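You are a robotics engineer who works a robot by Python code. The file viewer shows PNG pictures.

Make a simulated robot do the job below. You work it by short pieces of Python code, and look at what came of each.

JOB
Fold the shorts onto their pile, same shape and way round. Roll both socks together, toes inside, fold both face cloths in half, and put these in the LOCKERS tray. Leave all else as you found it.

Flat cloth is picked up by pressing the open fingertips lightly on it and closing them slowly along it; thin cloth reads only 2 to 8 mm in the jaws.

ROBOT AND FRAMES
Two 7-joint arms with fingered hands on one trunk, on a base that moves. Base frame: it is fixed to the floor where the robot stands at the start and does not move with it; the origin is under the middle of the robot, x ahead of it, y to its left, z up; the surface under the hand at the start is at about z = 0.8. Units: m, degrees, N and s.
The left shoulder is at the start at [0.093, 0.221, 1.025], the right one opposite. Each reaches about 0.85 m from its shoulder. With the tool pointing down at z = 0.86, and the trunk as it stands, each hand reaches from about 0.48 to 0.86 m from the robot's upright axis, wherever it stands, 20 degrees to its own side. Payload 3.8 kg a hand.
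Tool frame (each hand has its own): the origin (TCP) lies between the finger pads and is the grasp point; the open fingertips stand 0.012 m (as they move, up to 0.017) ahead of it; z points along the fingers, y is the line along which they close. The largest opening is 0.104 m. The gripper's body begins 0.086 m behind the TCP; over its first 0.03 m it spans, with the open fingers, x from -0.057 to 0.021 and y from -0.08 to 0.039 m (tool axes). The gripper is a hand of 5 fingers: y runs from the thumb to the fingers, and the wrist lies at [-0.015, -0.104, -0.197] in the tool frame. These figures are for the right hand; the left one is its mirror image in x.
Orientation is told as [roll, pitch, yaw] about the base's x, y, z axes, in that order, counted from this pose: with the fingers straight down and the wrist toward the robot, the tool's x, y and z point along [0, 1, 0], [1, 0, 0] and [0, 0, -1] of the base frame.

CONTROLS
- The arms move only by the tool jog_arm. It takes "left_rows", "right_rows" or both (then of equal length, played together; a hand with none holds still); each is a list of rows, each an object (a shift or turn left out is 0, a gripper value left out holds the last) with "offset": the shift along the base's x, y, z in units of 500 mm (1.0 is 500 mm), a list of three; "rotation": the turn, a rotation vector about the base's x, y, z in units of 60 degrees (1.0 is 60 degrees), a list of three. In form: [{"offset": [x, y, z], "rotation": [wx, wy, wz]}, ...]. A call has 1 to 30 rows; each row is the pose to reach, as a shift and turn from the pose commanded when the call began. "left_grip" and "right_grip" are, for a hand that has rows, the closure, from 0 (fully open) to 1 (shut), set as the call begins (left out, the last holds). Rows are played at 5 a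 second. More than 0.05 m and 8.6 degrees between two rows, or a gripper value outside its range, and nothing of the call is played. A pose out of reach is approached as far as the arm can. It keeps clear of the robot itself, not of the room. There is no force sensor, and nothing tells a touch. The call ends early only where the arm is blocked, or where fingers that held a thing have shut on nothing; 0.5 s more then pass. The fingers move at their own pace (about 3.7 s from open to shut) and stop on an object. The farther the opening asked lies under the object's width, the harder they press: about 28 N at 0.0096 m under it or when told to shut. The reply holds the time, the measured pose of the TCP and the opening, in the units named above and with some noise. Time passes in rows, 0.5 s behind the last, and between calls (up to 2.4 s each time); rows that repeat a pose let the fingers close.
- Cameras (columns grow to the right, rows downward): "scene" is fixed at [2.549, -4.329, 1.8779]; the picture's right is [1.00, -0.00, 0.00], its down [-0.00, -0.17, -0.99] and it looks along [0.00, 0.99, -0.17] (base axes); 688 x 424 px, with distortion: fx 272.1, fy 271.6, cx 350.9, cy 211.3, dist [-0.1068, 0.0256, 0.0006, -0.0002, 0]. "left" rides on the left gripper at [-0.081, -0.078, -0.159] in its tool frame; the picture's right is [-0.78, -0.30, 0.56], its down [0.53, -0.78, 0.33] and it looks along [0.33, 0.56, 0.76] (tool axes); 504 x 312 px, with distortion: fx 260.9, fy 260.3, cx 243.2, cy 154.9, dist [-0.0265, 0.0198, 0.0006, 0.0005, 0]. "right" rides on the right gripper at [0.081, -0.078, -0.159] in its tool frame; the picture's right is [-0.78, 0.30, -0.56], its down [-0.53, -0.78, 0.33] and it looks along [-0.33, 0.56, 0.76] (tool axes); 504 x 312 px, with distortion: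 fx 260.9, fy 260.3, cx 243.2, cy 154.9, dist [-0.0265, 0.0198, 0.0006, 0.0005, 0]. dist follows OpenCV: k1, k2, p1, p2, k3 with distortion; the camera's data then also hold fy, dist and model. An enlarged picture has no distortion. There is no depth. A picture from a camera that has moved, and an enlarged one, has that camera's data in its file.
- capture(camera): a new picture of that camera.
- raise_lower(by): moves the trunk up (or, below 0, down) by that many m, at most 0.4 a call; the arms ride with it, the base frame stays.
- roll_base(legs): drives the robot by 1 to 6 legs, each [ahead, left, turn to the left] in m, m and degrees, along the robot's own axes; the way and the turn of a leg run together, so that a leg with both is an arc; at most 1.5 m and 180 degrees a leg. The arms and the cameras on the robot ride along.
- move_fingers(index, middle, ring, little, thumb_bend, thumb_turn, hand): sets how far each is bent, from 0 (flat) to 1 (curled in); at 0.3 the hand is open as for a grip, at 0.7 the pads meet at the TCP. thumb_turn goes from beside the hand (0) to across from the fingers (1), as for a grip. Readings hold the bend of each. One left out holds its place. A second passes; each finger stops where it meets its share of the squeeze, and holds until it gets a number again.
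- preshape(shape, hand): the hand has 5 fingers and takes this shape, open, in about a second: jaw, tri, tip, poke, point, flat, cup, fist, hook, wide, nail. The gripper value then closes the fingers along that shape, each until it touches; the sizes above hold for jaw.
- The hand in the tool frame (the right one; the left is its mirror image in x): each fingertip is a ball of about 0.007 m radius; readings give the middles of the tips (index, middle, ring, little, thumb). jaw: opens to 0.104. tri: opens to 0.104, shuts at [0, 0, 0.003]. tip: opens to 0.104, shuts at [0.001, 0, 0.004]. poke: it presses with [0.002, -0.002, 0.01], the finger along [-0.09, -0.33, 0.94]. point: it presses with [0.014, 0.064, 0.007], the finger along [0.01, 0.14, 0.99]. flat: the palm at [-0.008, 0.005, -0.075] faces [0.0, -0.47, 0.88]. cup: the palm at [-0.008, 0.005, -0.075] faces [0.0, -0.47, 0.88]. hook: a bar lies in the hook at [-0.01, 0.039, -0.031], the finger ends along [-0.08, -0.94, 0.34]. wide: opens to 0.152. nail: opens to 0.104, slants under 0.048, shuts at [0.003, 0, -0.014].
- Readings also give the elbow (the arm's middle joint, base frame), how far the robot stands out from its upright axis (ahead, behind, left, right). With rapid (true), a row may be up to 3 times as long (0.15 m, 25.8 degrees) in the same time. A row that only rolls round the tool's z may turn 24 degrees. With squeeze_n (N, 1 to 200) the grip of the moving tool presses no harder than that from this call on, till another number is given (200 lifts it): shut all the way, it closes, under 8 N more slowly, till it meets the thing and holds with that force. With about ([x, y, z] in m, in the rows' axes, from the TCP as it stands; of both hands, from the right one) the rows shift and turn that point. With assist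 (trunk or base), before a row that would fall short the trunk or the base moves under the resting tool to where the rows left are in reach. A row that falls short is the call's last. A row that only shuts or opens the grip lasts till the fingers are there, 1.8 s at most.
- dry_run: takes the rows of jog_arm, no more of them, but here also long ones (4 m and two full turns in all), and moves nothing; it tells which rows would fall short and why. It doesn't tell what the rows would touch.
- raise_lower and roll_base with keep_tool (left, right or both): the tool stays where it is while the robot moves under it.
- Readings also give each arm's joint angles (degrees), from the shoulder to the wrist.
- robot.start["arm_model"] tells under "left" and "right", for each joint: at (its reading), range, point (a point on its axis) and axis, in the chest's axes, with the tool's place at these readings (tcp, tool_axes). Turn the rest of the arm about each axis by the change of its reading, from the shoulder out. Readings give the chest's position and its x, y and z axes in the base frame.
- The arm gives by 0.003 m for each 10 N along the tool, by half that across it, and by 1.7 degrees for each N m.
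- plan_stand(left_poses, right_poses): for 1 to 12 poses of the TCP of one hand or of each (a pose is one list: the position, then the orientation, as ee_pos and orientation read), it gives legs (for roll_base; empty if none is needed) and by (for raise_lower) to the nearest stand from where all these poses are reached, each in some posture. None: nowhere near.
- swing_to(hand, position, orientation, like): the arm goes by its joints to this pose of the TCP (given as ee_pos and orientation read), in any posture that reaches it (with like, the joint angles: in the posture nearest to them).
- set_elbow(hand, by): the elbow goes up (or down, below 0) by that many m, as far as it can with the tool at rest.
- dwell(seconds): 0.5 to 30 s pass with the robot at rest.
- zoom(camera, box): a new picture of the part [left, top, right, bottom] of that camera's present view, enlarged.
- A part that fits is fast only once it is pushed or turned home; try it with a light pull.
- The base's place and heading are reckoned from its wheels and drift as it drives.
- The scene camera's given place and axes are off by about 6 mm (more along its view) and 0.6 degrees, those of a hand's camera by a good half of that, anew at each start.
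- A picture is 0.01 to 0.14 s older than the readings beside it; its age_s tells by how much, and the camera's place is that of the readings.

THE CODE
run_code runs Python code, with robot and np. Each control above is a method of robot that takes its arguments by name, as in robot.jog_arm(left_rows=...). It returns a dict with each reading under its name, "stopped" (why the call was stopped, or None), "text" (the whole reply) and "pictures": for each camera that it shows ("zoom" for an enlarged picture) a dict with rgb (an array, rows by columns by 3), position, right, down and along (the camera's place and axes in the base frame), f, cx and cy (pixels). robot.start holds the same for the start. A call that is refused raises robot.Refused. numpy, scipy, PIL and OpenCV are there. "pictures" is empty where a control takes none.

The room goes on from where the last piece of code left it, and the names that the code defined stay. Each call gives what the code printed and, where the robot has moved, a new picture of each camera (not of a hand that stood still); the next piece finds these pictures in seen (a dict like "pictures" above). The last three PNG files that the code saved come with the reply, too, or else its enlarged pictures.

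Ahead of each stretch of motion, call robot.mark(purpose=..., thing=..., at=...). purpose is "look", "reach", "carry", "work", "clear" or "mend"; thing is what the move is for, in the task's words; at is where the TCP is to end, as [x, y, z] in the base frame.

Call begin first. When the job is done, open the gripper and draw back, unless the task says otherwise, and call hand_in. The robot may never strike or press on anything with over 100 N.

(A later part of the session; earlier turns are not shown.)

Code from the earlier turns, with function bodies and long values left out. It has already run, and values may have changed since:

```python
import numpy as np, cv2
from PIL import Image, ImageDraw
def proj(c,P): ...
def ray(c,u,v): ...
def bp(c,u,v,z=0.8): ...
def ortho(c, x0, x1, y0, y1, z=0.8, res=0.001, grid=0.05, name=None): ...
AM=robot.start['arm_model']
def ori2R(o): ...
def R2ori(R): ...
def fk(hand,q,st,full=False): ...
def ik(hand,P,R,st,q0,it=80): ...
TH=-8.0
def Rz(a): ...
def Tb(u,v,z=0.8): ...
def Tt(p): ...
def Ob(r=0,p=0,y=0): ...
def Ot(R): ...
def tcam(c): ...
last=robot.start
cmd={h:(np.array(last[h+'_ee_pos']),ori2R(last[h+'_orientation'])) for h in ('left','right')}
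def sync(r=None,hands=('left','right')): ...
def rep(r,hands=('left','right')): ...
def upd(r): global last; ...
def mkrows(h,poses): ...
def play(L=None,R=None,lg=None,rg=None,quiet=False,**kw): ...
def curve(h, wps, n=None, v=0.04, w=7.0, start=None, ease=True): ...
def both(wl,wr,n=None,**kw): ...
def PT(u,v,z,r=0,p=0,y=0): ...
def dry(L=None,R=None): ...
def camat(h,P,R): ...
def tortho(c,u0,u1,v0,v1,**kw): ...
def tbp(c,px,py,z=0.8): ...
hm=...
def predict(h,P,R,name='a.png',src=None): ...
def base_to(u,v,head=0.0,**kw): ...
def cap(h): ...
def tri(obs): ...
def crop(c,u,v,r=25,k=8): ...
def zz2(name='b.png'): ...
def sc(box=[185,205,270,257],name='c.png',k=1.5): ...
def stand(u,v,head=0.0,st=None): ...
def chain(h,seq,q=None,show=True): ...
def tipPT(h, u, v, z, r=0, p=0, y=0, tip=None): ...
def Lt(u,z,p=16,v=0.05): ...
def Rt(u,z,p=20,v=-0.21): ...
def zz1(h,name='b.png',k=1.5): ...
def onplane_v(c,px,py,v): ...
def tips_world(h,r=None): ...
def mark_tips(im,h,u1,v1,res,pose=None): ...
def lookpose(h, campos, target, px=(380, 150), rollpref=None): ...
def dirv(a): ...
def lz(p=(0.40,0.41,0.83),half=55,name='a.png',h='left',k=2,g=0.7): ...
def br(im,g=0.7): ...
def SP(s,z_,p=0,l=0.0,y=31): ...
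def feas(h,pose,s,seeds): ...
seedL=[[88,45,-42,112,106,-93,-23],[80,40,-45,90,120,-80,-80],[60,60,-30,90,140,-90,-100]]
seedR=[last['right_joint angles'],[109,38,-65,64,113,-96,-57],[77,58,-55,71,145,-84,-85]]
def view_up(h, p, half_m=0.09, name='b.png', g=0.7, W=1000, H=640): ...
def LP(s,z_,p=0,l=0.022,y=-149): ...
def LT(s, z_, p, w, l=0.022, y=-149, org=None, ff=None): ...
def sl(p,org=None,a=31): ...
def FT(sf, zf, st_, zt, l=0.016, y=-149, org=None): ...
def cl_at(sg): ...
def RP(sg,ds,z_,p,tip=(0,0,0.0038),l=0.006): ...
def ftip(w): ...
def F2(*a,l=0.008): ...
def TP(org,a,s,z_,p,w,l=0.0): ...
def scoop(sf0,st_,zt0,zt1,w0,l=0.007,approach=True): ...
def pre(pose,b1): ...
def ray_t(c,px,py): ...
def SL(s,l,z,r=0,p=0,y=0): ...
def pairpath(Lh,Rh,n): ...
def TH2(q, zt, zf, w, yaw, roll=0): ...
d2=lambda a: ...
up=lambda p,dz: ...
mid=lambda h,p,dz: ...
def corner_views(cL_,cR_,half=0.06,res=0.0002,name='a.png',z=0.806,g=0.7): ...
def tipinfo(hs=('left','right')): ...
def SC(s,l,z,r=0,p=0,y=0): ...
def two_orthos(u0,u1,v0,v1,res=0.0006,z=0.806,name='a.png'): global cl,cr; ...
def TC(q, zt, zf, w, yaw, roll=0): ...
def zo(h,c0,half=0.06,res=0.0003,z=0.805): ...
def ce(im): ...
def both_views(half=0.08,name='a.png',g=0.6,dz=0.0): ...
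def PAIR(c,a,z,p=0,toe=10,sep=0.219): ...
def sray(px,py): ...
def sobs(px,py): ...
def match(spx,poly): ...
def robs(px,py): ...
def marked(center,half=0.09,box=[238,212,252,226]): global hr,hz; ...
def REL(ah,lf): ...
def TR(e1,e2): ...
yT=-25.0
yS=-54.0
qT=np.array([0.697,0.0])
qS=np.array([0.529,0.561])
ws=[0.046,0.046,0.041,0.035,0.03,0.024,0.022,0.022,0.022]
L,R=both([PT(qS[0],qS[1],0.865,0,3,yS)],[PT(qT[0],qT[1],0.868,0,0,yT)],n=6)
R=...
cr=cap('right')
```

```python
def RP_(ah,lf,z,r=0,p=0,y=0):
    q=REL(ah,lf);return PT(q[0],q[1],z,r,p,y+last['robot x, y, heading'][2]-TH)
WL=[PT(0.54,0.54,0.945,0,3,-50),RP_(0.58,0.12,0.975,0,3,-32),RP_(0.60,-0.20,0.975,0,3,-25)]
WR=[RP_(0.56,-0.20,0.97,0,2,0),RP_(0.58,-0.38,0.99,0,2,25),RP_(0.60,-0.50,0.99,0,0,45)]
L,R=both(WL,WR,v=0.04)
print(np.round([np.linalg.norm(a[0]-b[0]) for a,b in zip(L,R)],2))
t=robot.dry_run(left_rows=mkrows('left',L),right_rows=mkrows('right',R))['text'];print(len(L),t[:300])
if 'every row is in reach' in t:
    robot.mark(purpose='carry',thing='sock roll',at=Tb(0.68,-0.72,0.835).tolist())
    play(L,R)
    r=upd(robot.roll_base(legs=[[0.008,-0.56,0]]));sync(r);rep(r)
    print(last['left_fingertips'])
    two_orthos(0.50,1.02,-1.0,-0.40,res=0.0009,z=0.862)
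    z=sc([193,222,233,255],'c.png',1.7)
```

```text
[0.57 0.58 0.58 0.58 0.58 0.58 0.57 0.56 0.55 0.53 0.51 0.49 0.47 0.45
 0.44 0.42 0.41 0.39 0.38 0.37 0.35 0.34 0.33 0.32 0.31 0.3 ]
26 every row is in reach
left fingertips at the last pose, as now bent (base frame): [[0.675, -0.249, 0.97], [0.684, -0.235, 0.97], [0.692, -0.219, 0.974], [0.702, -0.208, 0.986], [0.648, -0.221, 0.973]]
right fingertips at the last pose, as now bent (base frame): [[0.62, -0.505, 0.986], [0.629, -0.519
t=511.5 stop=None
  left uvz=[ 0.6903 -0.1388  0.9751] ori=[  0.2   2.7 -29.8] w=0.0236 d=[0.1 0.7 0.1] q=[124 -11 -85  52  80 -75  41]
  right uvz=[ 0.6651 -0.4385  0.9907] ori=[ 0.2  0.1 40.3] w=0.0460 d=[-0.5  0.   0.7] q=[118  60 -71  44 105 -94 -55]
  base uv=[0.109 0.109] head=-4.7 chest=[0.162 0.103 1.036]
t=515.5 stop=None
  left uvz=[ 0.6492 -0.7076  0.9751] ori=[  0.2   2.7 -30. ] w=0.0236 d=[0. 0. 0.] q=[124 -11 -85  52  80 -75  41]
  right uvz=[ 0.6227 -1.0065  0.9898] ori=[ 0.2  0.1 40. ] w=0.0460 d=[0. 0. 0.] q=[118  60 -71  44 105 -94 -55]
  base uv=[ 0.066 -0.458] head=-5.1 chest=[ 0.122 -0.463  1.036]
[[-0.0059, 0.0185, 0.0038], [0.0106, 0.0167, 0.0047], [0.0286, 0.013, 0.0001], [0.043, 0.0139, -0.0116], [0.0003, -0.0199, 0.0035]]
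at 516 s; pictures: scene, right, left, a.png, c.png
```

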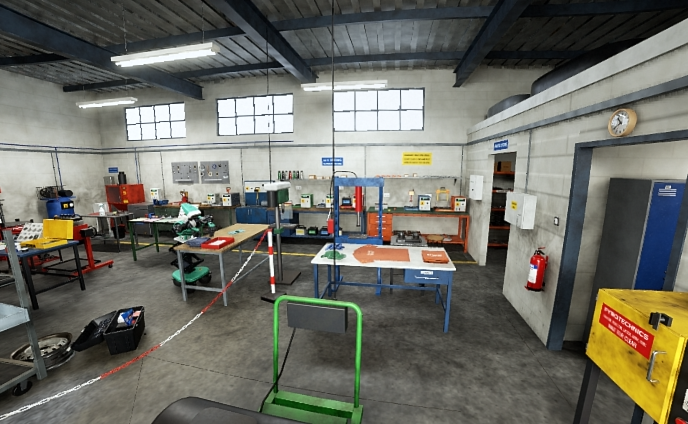

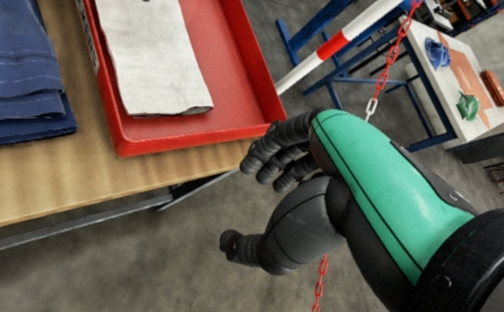

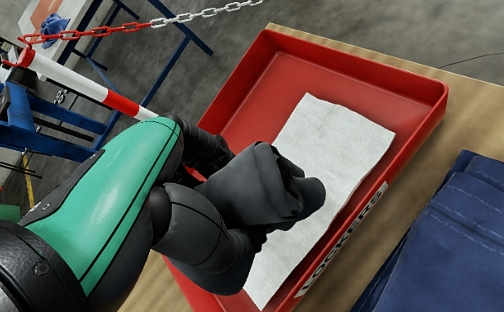

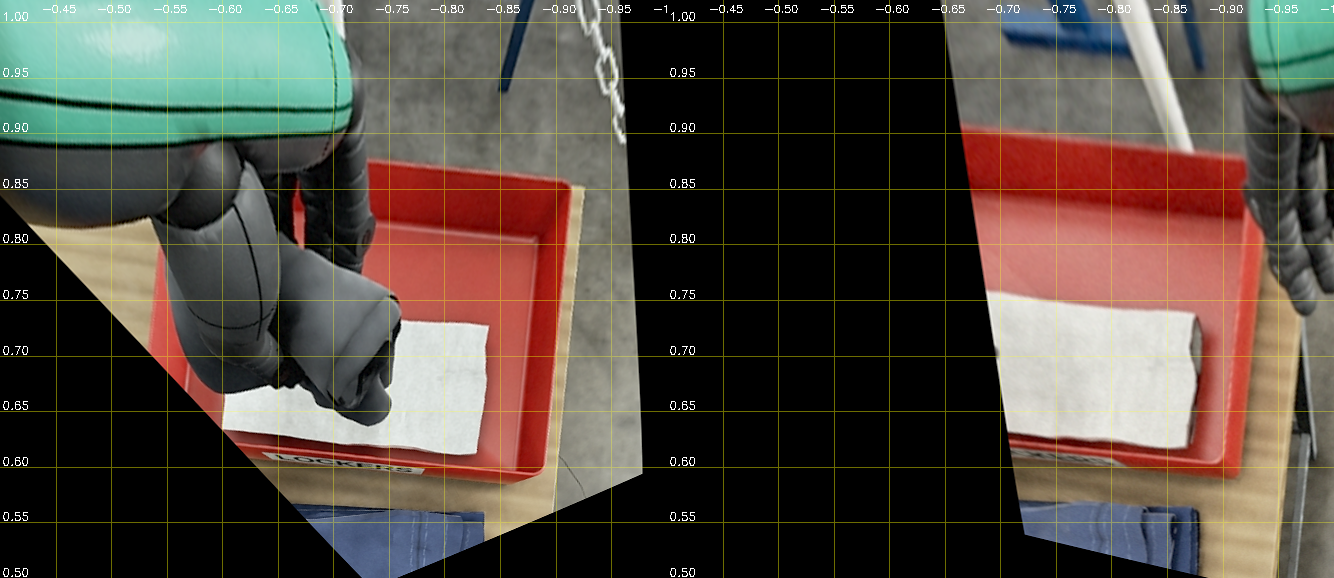

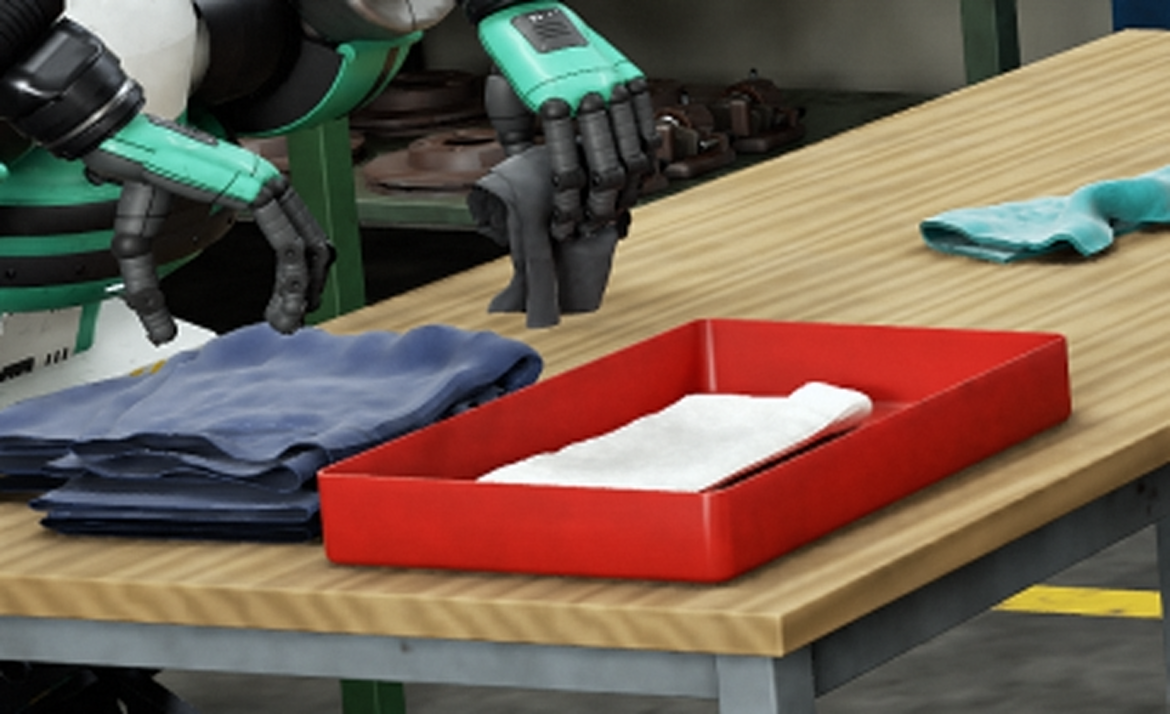

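```python
TN=np.array([0.626,-0.524]);TA=-5.6
def TP_(e1,e2,z,r=0,p=0,y=0):
    q=TR(e1,e2);return PT(q[0],q[1],z,r,p,y+TA)
WL=[TP_(0.036,0.186,0.93,0,3,-22),TP_(0.040,0.188,0.885,0,2,-22),TP_(0.066,0.198,0.855,0,0,-22),TP_(0.088,0.207,0.833,0,-4,-22)]
L=curve('left',WL,n=14)
t=robot.dry_run(left_rows=mkrows('left',L))['text'];print(len(L),t[:300])
if 'every row is in reach' in t:
    robot.mark(purpose='carry',thing='sock roll',at=WL[-1][0].tolist())
    play(L)
    q=TR(0.08,0.2)
    view_up('left',(q[0],q[1],0.835),0.09,'a.png',g=0.55)
    view_up('right',(q[0],q[1],0.835),0.10,'b.png',g=0.55)
    z=sc([199,230,223,250],'c.png',1.7)
```

```text
14 every row is in reach
left fingertips at the last pose, as now bent (base frame): [[0.596, -0.842, 0.83], [0.605, -0.828, 0.83], [0.611, -0.812, 0.834], [0.62, -0.799, 0.846], [0.567, -0.815, 0.828]]
t=519.4 stop=None
  left uvz=[ 0.6937 -0.7381  0.8329] ori=[ -0.1  -3.8 -27.7] w=0.0224 d=[ 0.3  0.5 -0.1] q=[108 -17 -93  45  64 -58  48]
  base uv=[ 0.066 -0.458] head=-5.0 chest=[ 0.122 -0.462  1.036]
at 520 s; pictures: scene, left, a.png, b.png, c.png
```

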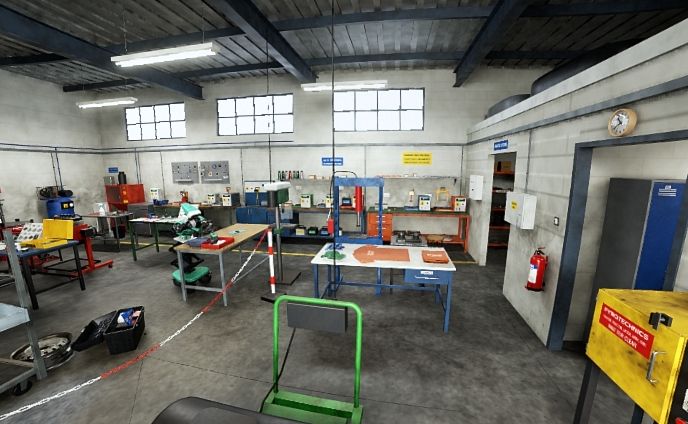

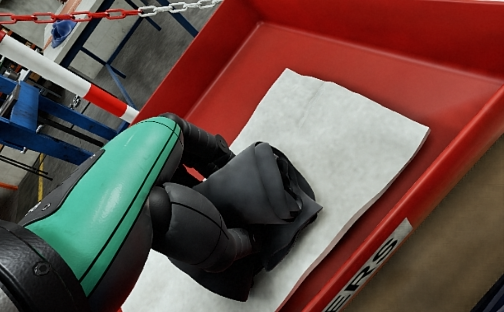

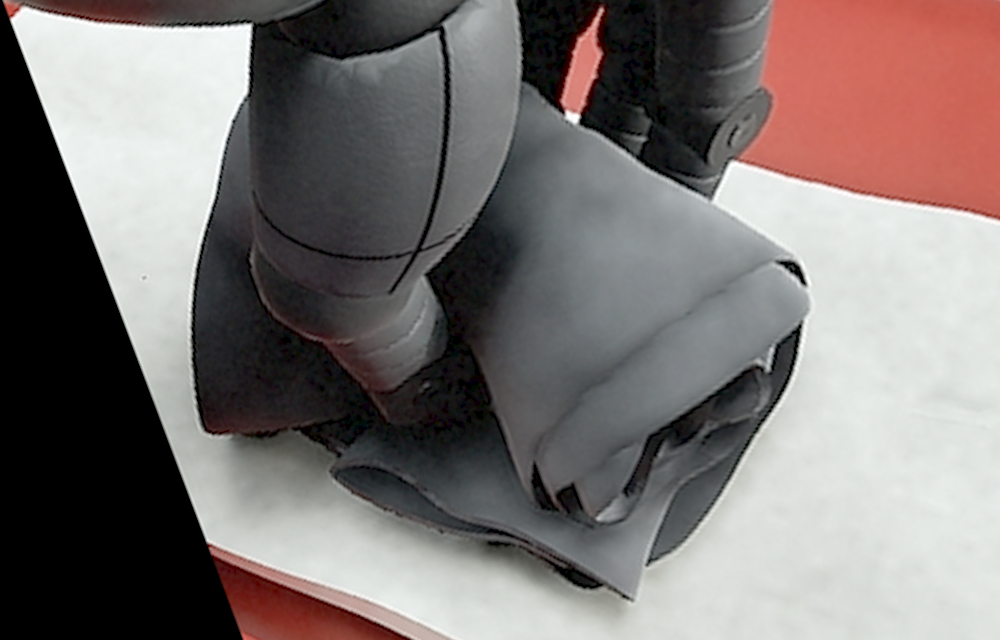

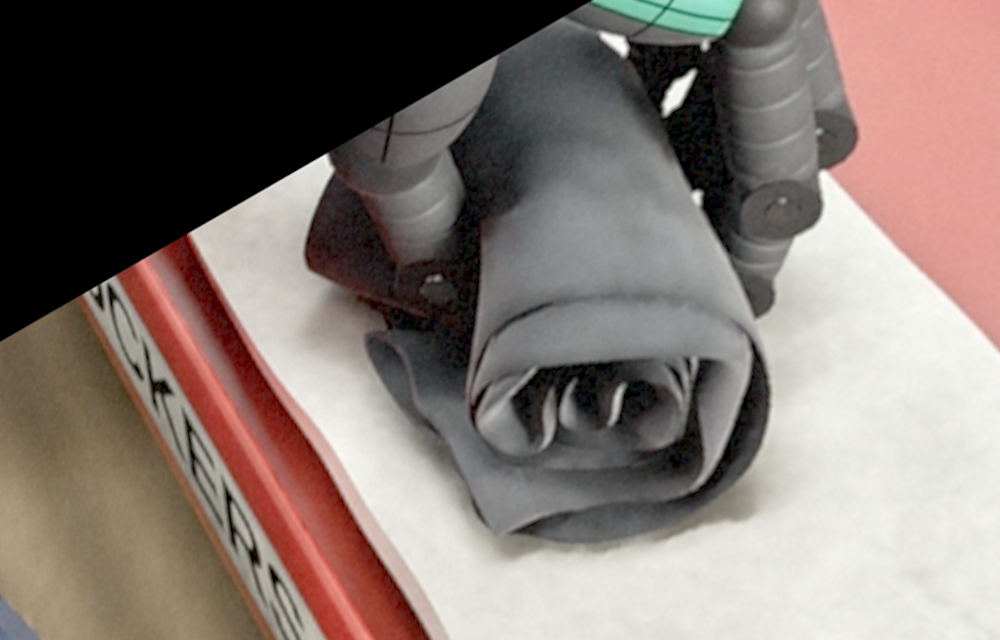

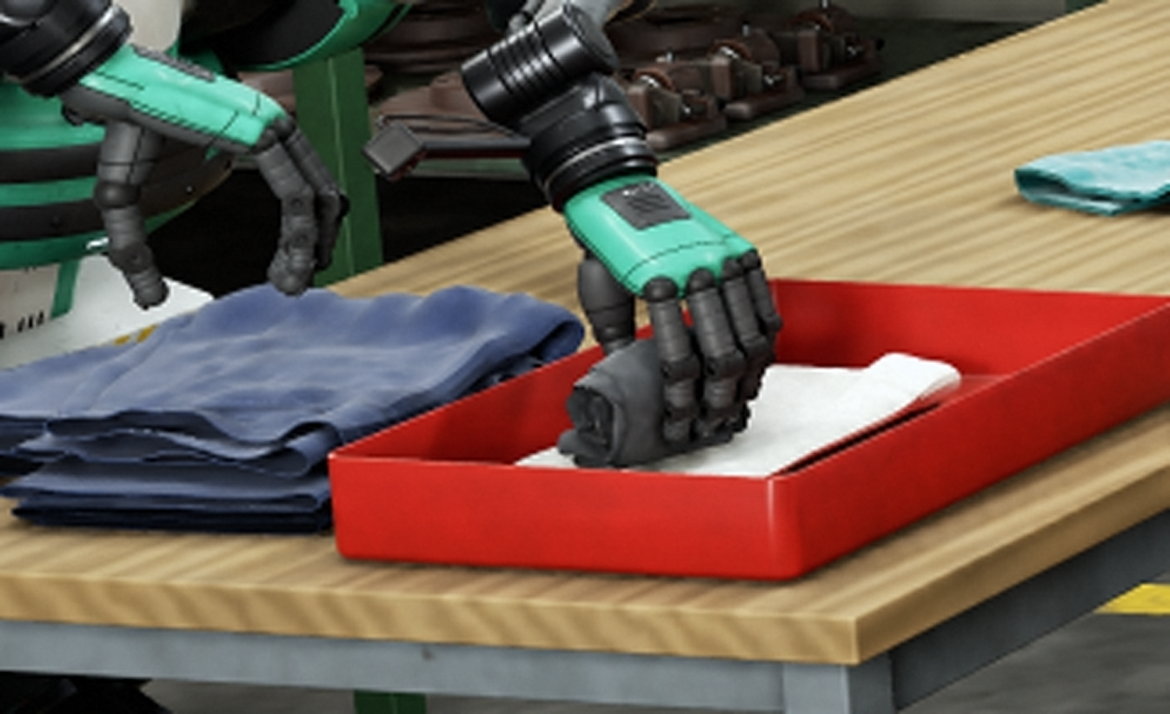

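```python
L0=curve('left',[TP_(0.085,0.206,0.834,0,-11,-22)],n=2,ease=False)
L1=curve('left',[TP_(0.088,0.207,0.841,0,-10,-22)],n=9,start=L0[-1],ease=False)
L2=curve('left',[TP_(0.089,0.207,0.885,0,-5,-22),TP_(0.075,0.17,0.94,0,0,-20)],n=8,start=L1[-1])
t=robot.dry_run(left_rows=mkrows('left',L0+L1+L2))['text'];print(t[:100])
if 'every row is in reach' in t:
    robot.mark(purpose='clear',thing='sock roll',at=L2[-1][0].tolist())
    play(L0,quiet=True)
    play(L1+L2[:5],lg=1-0.074/0.104)
    q=TR(0.08,0.2)
    view_up('left',(q[0],q[1],0.835),0.09,'a.png',g=0.55)
    view_up('right',(q[0],q[1],0.835),0.10,'b.png',g=0.55)
    z=sc([199,230,223,250],'c.png',1.7)
```

```text
every row is in reach
left fingertips at the last pose, as now bent (base frame): [[0.592, -0.803, 0
t=527.0 stop=None
  left uvz=[ 0.693  -0.7288  0.9109] ori=[  0.1  -3.  -27. ] w=0.0737 d=[0.9 0.9 0.2] q=[114 -16 -84  44  65 -67  43]
  base uv=[ 0.066 -0.458] head=-5.0 chest=[ 0.122 -0.462  1.036]
at 527 s; pictures: scene, left, a.png, b.png, c.png
```

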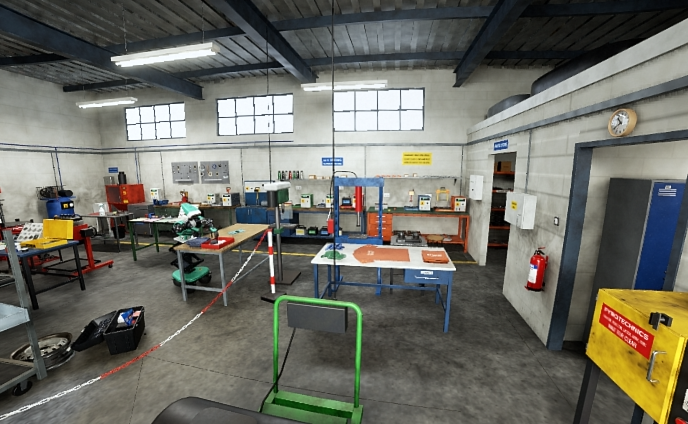

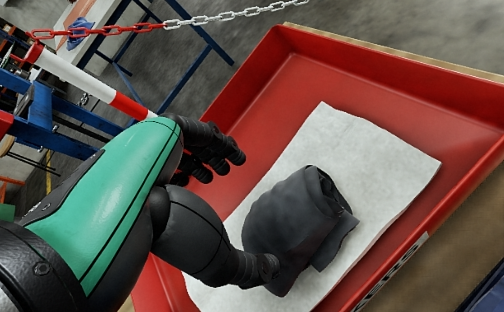

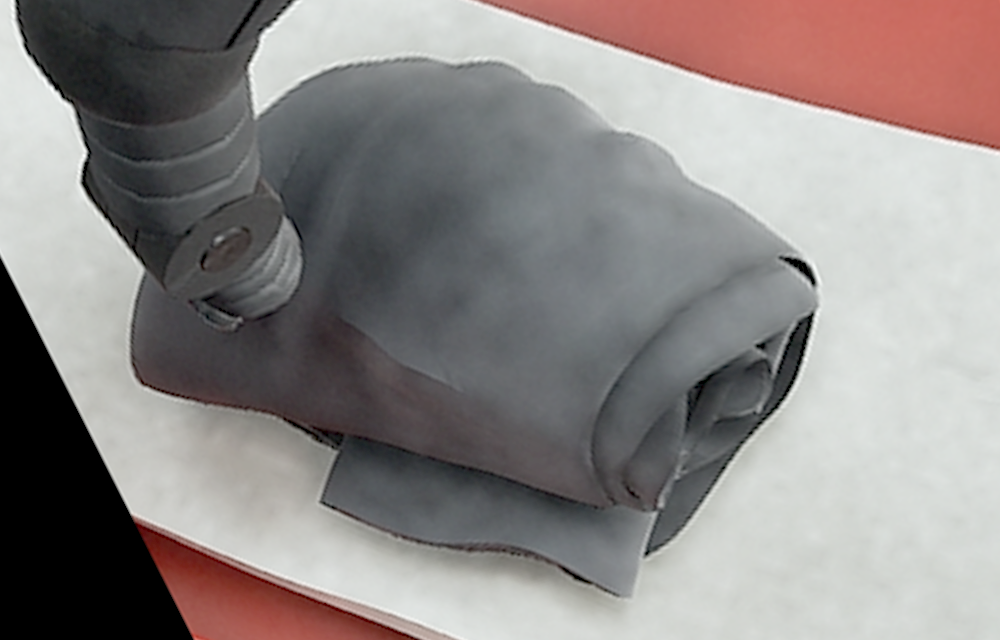

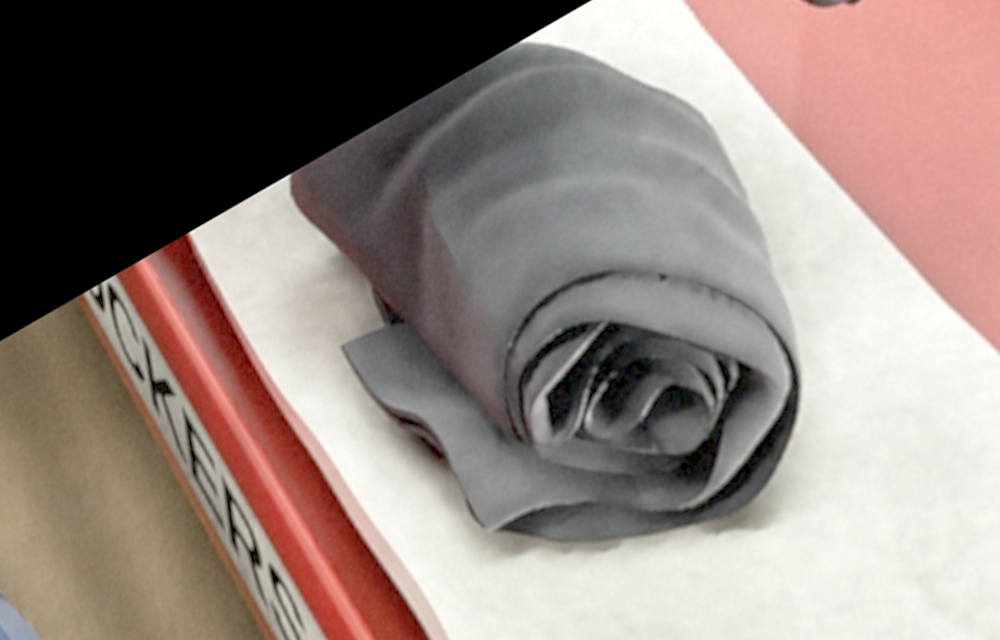

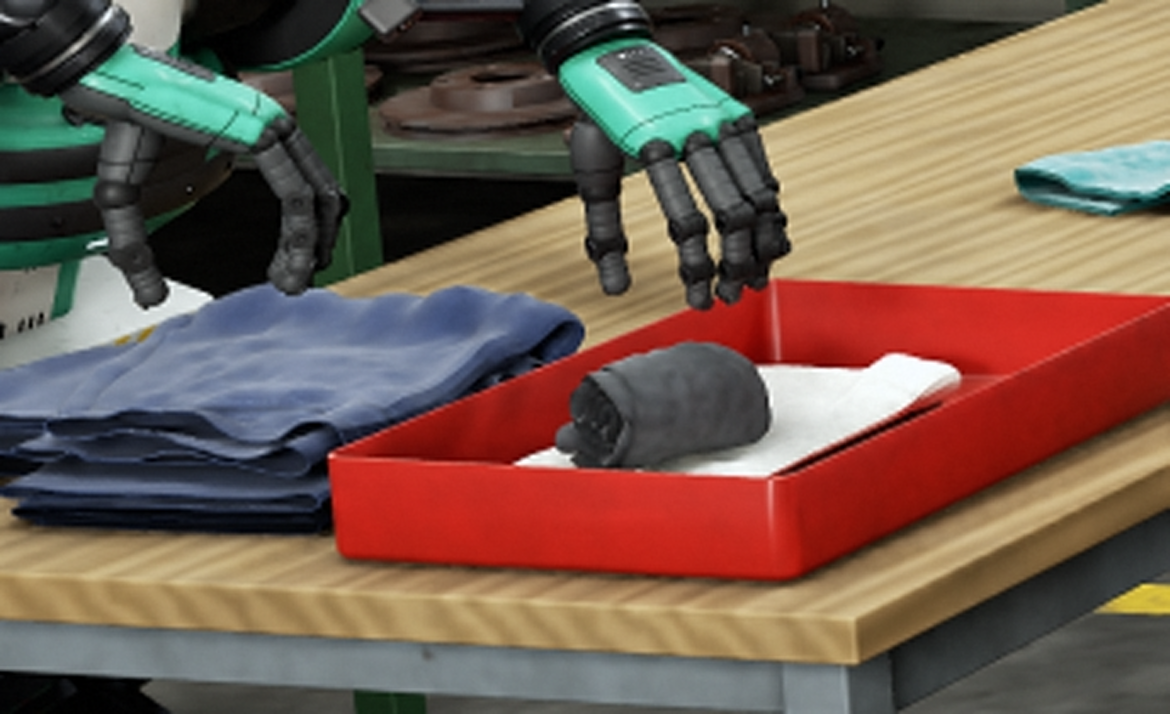

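```python
q=TR(0.08,0.2)
v3=view_up('left',(q[0],q[1],0.835),0.13,None,g=0.55,W=1000,H=900)
a=np.array(tortho(v3,0.60,0.78,-0.83,-0.63,z=0.838,res=0.0003,name=None));mark_tips(a,'left',0.78,-0.63,0.0003)
b=np.array(tortho(v3,0.60,0.78,-0.83,-0.63,z=0.815,res=0.0003,name=None))
Image.fromarray(np.hstack([a,b])).save('a.png');print(Tt(v3['position']),TR(0,0.2),TR(0.088,0.207))
```

```text
[ 0.57727996 -0.76136774  1.0653    ] [ 0.60648342 -0.72304548] [ 0.69338035 -0.73859937]
at 527 s; pictures: a.png
```

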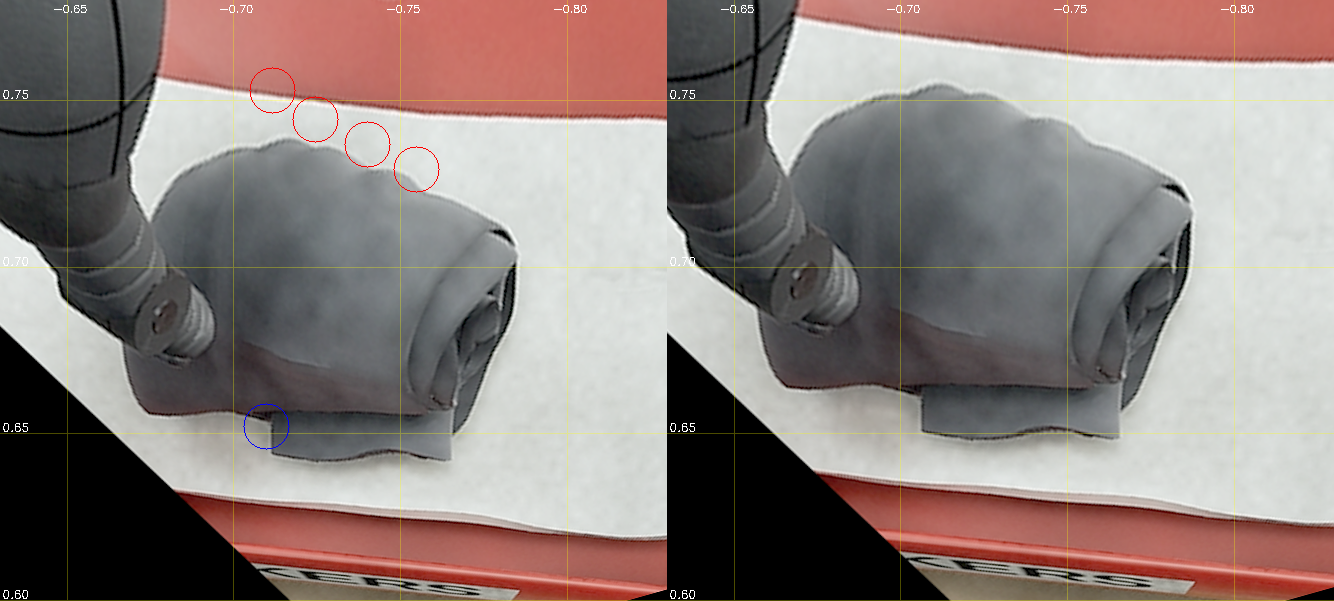

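```python
rep(last)
cl=cap('left');cr=cap('right')
Image.fromarray(np.hstack([cl['rgb'],cr['rgb']])).resize((1512,468)).save('a.png')
z=sc([185,205,270,257],'c.png',1.5)
Image.fromarray(cap('scene')['rgb']).save('b.png')
print(TH)
```

```text
t=527.0 stop=None
  left uvz=[ 0.693  -0.7288  0.9109] ori=[  0.1  -3.  -27. ] w=0.0737 d=[0.9 0.9 0.2] q=[114 -16 -84  44  65 -67  43]
  right uvz=[ 0.6227 -1.0059  0.9905] ori=[ 0.2  0.1 40. ] w=0.0460 d=[-0.1  0.6  0.7] q=[118  60 -71  44 105 -94 -55]
  base uv=[ 0.066 -0.458] head=-5.0 chest=[ 0.122 -0.462  1.036]
-8.0
at 527 s; pictures: a.png, c.png, b.png
```

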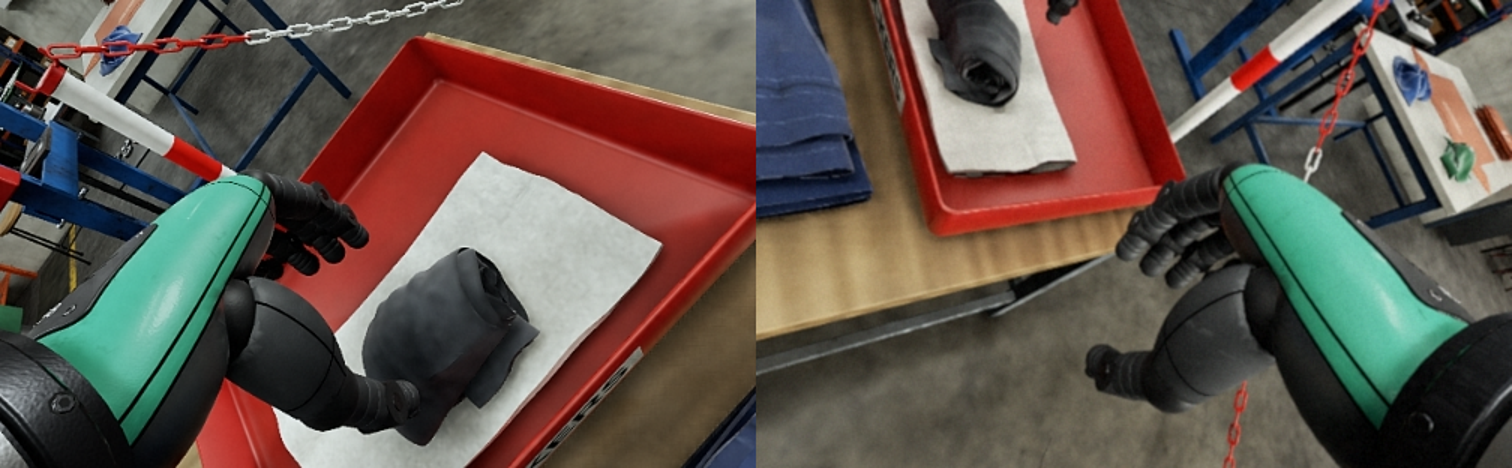

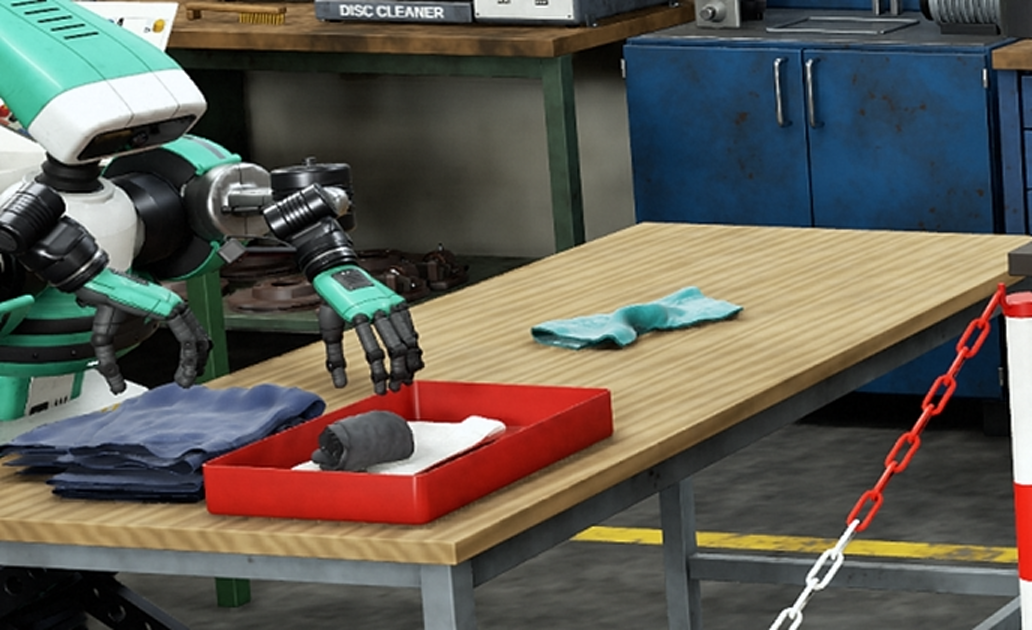

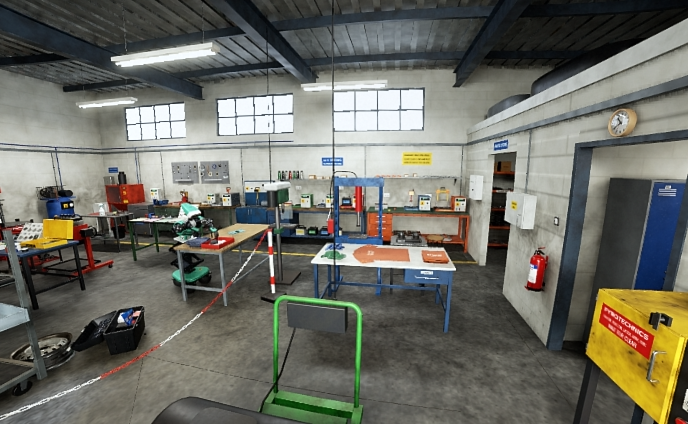

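```python
zt_=sc([226,221,250,236],'c.png',1.6)
cT=np.array([0.626,0.03])
seedsL=[np.array(last['left_joint angles']),seedL if not isinstance(seedL,list) else seedL[0]]
print(seedL,seedR)
for h in ('left','right'): print(h,[j['range'] for j in AM[h]['joints']] if 'joints' in AM[h] else AM[h].keys())
```

```text
[[88, 45, -42, 112, 106, -93, -23], [80, 40, -45, 90, 120, -80, -80], [60, 60, -30, 90, 140, -90, -100]] [[99.1, 61.5, -78.9, 126.1, 65.2, -60.9, 37.8], [109, 38, -65, 64, 113, -96, -57], [77, 58, -55, 71, 145, -84, -85]]
left dict_keys(['at', 'range', 'point', 'axis', 'slides', 'tcp', 'tool_axes'])
right dict_keys(['at', 'range', 'point', 'axis', 'slides', 'tcp', 'tool_axes'])
at 527 s; pictures: c.png
```

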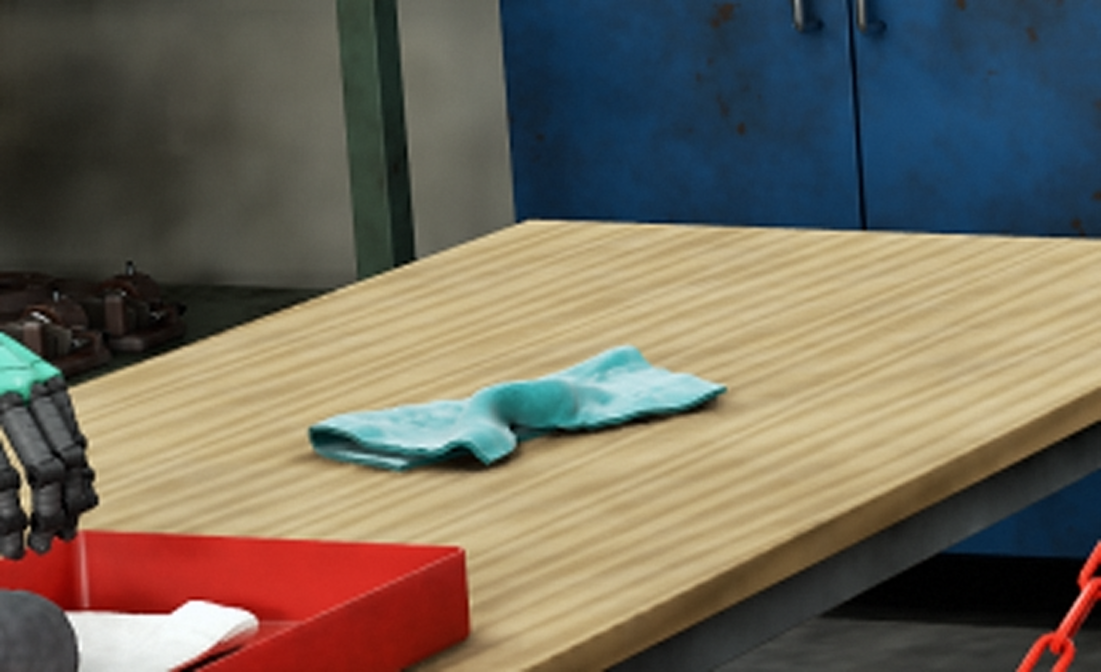

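```python
print(AM['left']['range'],AM['right']['range'])
qL0=np.array(last['left_joint angles']);qR0=np.array(last['right_joint angles'])
def marg(h,q):
    rg=np.array(AM[h]['range']);return np.min(np.minimum(q-rg[:,0],rg[:,1]-q))
for u in (0.03,0.07,0.105):
  for v in (0.04,0.10,0.16):
    s=stand(u,v,-5);out=[]
    for z,p in ((0.825,-27),(1.015,-27)):
        Lp,Rp=PAIR(cT,-25,z,p)
        ql,el=feas('left',Lp,s,[qL0]+seedL);qr,er=feas('right',Rp,s,[qR0]+seedR)
        out.append('L %s %.4f R %s %.4f'%(np.round(ql).astype(int),el,np.round(qr).astype(int),er))
    print(u,v,'\n  '+'\n  '.join(out))
```

```text
[[-66.0, 170.0], [-23.0, 147.0], [-147.0, 147.0], [2.0, 144.0], [-164.0, 164.0], [-115.0, 115.0], [-172.0, 172.0]] [[-66.0, 170.0], [-23.0, 147.0], [-147.0, 147.0], [2.0, 144.0], [-164.0, 164.0], [-115.0, 115.0], [-172.0, 172.0]]
0.03 0.04 
  L [ 99  65 -93 113  41 -25  47] 0.0001 R [ 91  37 -88 125  11 -98  92] 0.0000
  L [112  62 -75 110  75 -47  26] 0.0000 R [ 119   35  -79  122   43 -102   85] 0.0001
0.03 0.1 
  L [ 98  55 -92 111  33 -32  57] 0.0001 R [ 90  49 -86 130  11 -90  90] 0.0002
  L [113  53 -77 108  66 -49  35] 0.0000 R [117  47 -77 127  43 -97  80] 0.0000
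0.03 0.16 
  L [ 99  45 -92 108  28 -38  64] 0.0004 R [ 90  62 -86 133  12 -81  88] 0.0000
  L [114  43 -78 105  60 -52  43] 0.0002 R [115  59 -75 129  45 -90  74] 0.0000
0.07 0.04 
  L [ 98  70 -93 122  34 -28  54] 0.0001 R [  90   38  -89  133   10 -104   95] 0.0001
  L [113  67 -75 119  73 -48  31] 0.0001 R [ 120   37  -77  129   46 -108   89] 0.0003
0.07 0.1 
  L [ 98  59 -93 120  27 -36  63] 0.0000 R [ 89  52 -88 138  10 -95  92] 0.0000
  L [114  57 -76 117  64 -52  41] 0.0002 R [ 118   50  -75  134   46 -102   83] 0.0000
0.07 0.16 
  L [ 99  48 -94 117  24 -42  69] 0.0000 R [ 89  66 -88 141  11 -84  91] 0.0001
  L [115  46 -78 114  58 -55  49] 0.0000 R [115  63 -72 137  47 -94  76] 0.0001
0.105 0.04 
  L [ 98  74 -94 129  29 -30  59] 0.0000 R [  90   38  -91  139    9 -109   97] 0.0001
  L [113  72 -74 126  72 -50  35] 0.0003 R [ 121   37  -76  135   49 -112   92] 0.0000
0.105 0.1 
  L [ 98  63 -94 128  23 -39  67] 0.0000 R [  75   50  -77  142    4 -101   86] 0.0107
  L [114  60 -76 125  63 -54  46] 0.0000 R [ 118   51  -72  140   49 -106   86] 0.0001
0.105 0.16 
  L [100  51 -95 124  20 -47  73] 0.0002 R [ 66  62 -65 142   7 -90  81] 0.0254
  L [116  49 -78 121  57 -58  54] 0.0000 R [  83   52  -37  142   38 -110   63] 0.0050
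at 527 s; pictures: none, as the robot has not moved
```

```python
b1=(0.038,0.072,-5.0)
Lv=PT(0.665,0.19,0.98,0,-8,-45);Rv_=PT(0.545,-0.31,0.98,0,-5,25)
Lp=pre(Lv,b1);Rp=pre(Rv_,b1)
print(Tt(Lp[0]),Tt(Rp[0]))
w1=PT(0.693,-0.70,0.965,0,-4,-30)
L,R=both([w1,Lp],[Rp])
print(len(L));dry(L,R)
```

```text
[ 0.69313452 -0.34035655  0.98      ] [ 0.57313452 -0.84035655  0.98      ]
13
every row is in reach
left fingertips at the last pose, as now bent (base frame): [[0.661, -0.471, 0.982], [0.675, -0.461, 0.982], [0.688, -0.45, 0.986], [0.7, -0.441, 0.999], [0.613, -0.397, 0.971]]
right fingertips at the last pose, as now bent (base frame): [[0.478, -0.896, 0.979], [0.483, -0.912, 0.98], [0.488, -0.929, 0.982], [0.494, -0.942, 0.995], [0.422, -0.919, 0.974]]
at 527 s; pictures: scene
```

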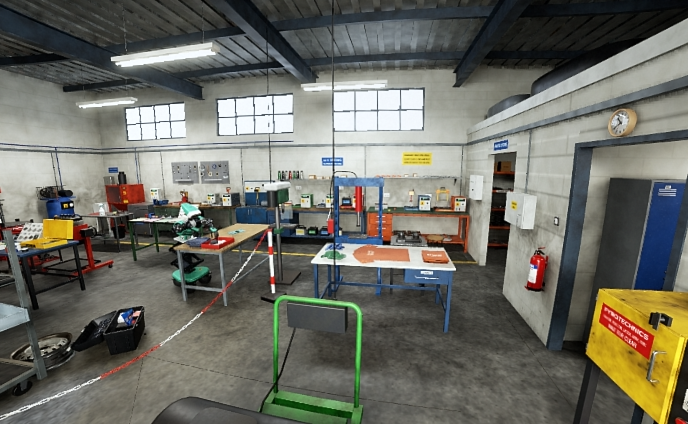

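```python
rep(last)
quad=np.array([[0.68,0.157,0.81],[0.572,-0.097,0.81],[0.69,-0.155,0.81],[0.803,0.095,0.81]])
ims=[]
for h,p in (('left',Lv),('right',Rv_)):
    c=tcam(camat(h,*p));im=np.full((312,504,3),200,np.uint8)
    uv=proj(c,quad);print(h,np.round(uv),np.round(c['position'],3))
    cv2.fillPoly(im,[np.nan_to_num(uv).astype(np.int32)],(60,200,200));cv2.fillPoly(im,[hm[h]],(0,90,70));ims.append(im)
Image.fromarray(np.hstack(ims)).save('a.png')
```

```text
t=527.0 stop=None
  left uvz=[ 0.693  -0.7288  0.9109] ori=[  0.1  -3.  -27. ] w=0.0737 d=[0.9 0.9 0.2] q=[114 -16 -84  44  65 -67  43]
  right uvz=[ 0.6227 -1.0059  0.9905] ori=[ 0.2  0.1 40. ] w=0.0460 d=[-0.1  0.6  0.7] q=[118  60 -71  44 105 -94 -55]
  base uv=[ 0.066 -0.458] head=-5.0 chest=[ 0.122 -0.462  1.036]
left [[328. 216.]
 [482.  42.]
 [386.  26.]
 [270. 158.]] [0.537 0.205 1.126]
right [[ 38. -66.]
 [ 72.  92.]
 [171. 100.]
 [134. -27.]] [ 0.428 -0.275  1.132]
at 527 s; pictures: a.png
```

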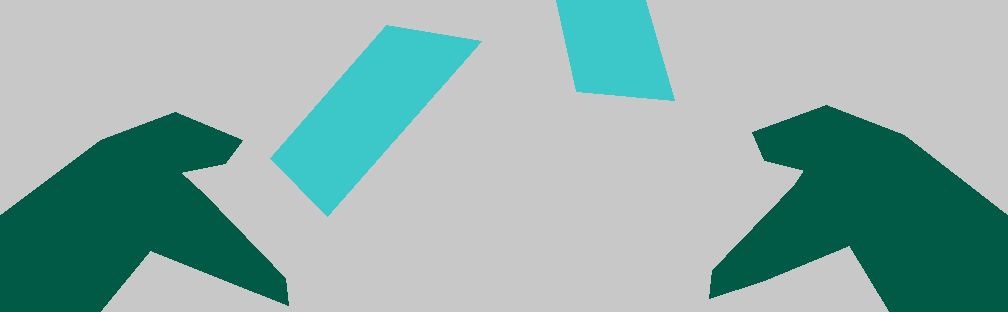

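```python
Lv=PT(0.69,0.245,0.975,0,-8,-50);Rv_=PT(0.555,-0.31,0.975,0,-5,25)
Lp=pre(Lv,b1);Rp=pre(Rv_,b1)
L,R=both([w1,Lp],[Rp])
d_=robot.dry_run(left_rows=mkrows('left',L),right_rows=mkrows('right',R))['text'];print(d_[:60])
if d_.startswith('every row'):
    robot.mark(purpose='reach',thing='teal face cloth',at=Tb(0.671,0.126,0.825).tolist())
    play(L,R,lg=0.45,rg=0.45)
    r=upd(robot.roll_base(legs=[[-0.072,0.53,0]]));sync(r);rep(r)
    cl=cap('left');cr=cap('right')
    Image.fromarray(np.hstack([cl['rgb'],cr['rgb']])).resize((1512,468)).save('a.png')
```

```text
every row is in reach
left fingertips at the last pose, as n
t=530.9 stop=None
  left uvz=[ 0.7184 -0.284   0.9748] ori=[ -0.1  -7.9 -50. ] w=0.0574 d=[ 0.3  1.4 -0.2] q=[106  58 -68  87 101 -69 -16]
  right uvz=[ 0.5831 -0.8385  0.976 ] ori=[ 0.2 -4.9 25.2] w=0.0555 d=[-0.1  1.8  1. ] q=[110  82 -70 104 101 -70  -6]
  base uv=[ 0.066 -0.458] head=-5.0 chest=[ 0.122 -0.462  1.036]
t=534.6 stop=None
  left uvz=[0.6989 0.2388 0.9748] ori=[ -0.1  -7.9 -50.6] w=0.0574 d=[0. 0. 0.] q=[106  58 -68  87 101 -69 -16]
  right uvz=[ 0.5579 -0.3145  0.9762] ori=[ 0.2 -4.8 24.6] w=0.0555 d=[0. 0. 0.] q=[110  82 -70 104 101 -70  -6]
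  base uv=[0.045 0.077] head=-5.7 chest=[0.101 0.067 1.037]
at 535 s; pictures: scene, right, left, a.png
```

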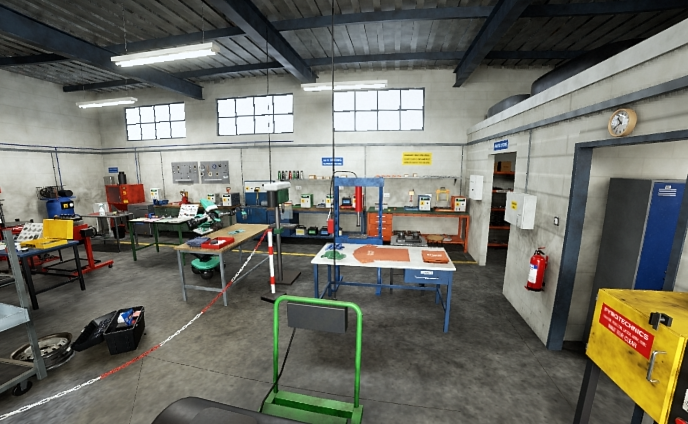

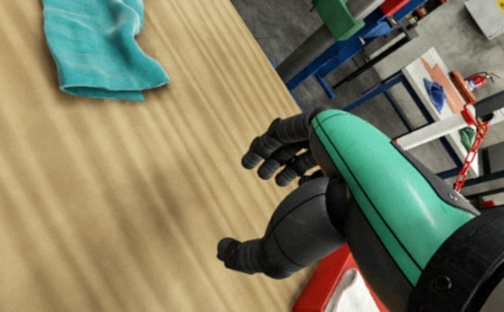

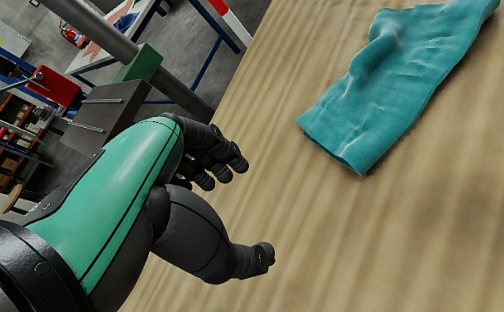

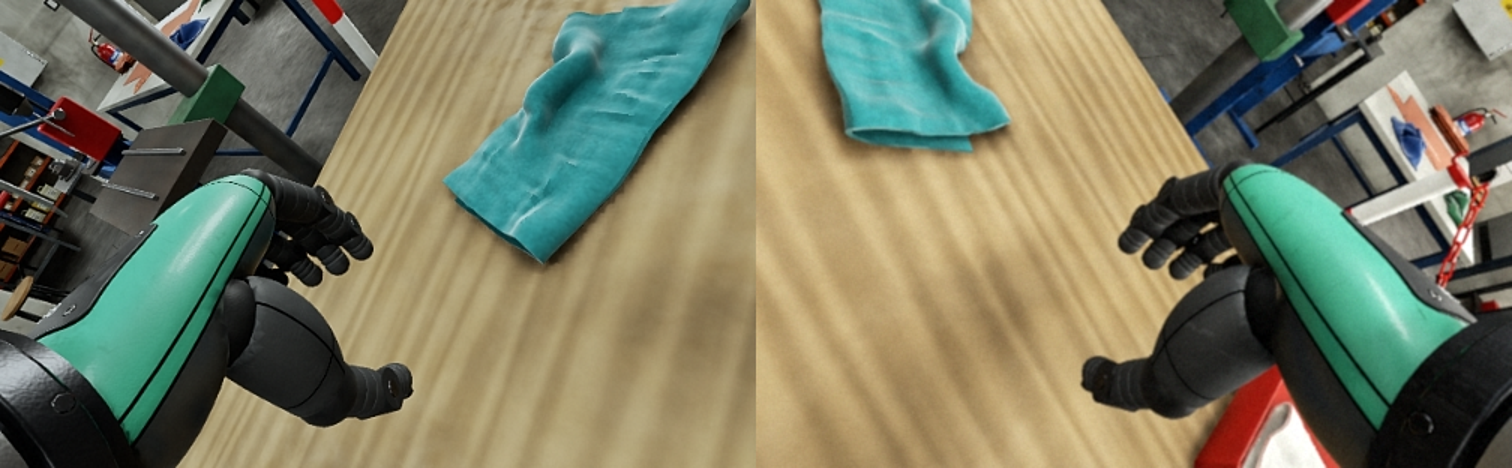

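```python
two_orthos(0.52,0.86,-0.22,0.18,res=0.0006,z=0.806,name='a.png')
vl=view_up('left',(0.73,0.09,0.81),0.11,'b.png',g=0.8)
vr=view_up('right',(0.63,-0.14,0.81),0.11,'c.png',g=0.8)
```

```text
at 535 s; pictures: a.png, b.png, c.png
```

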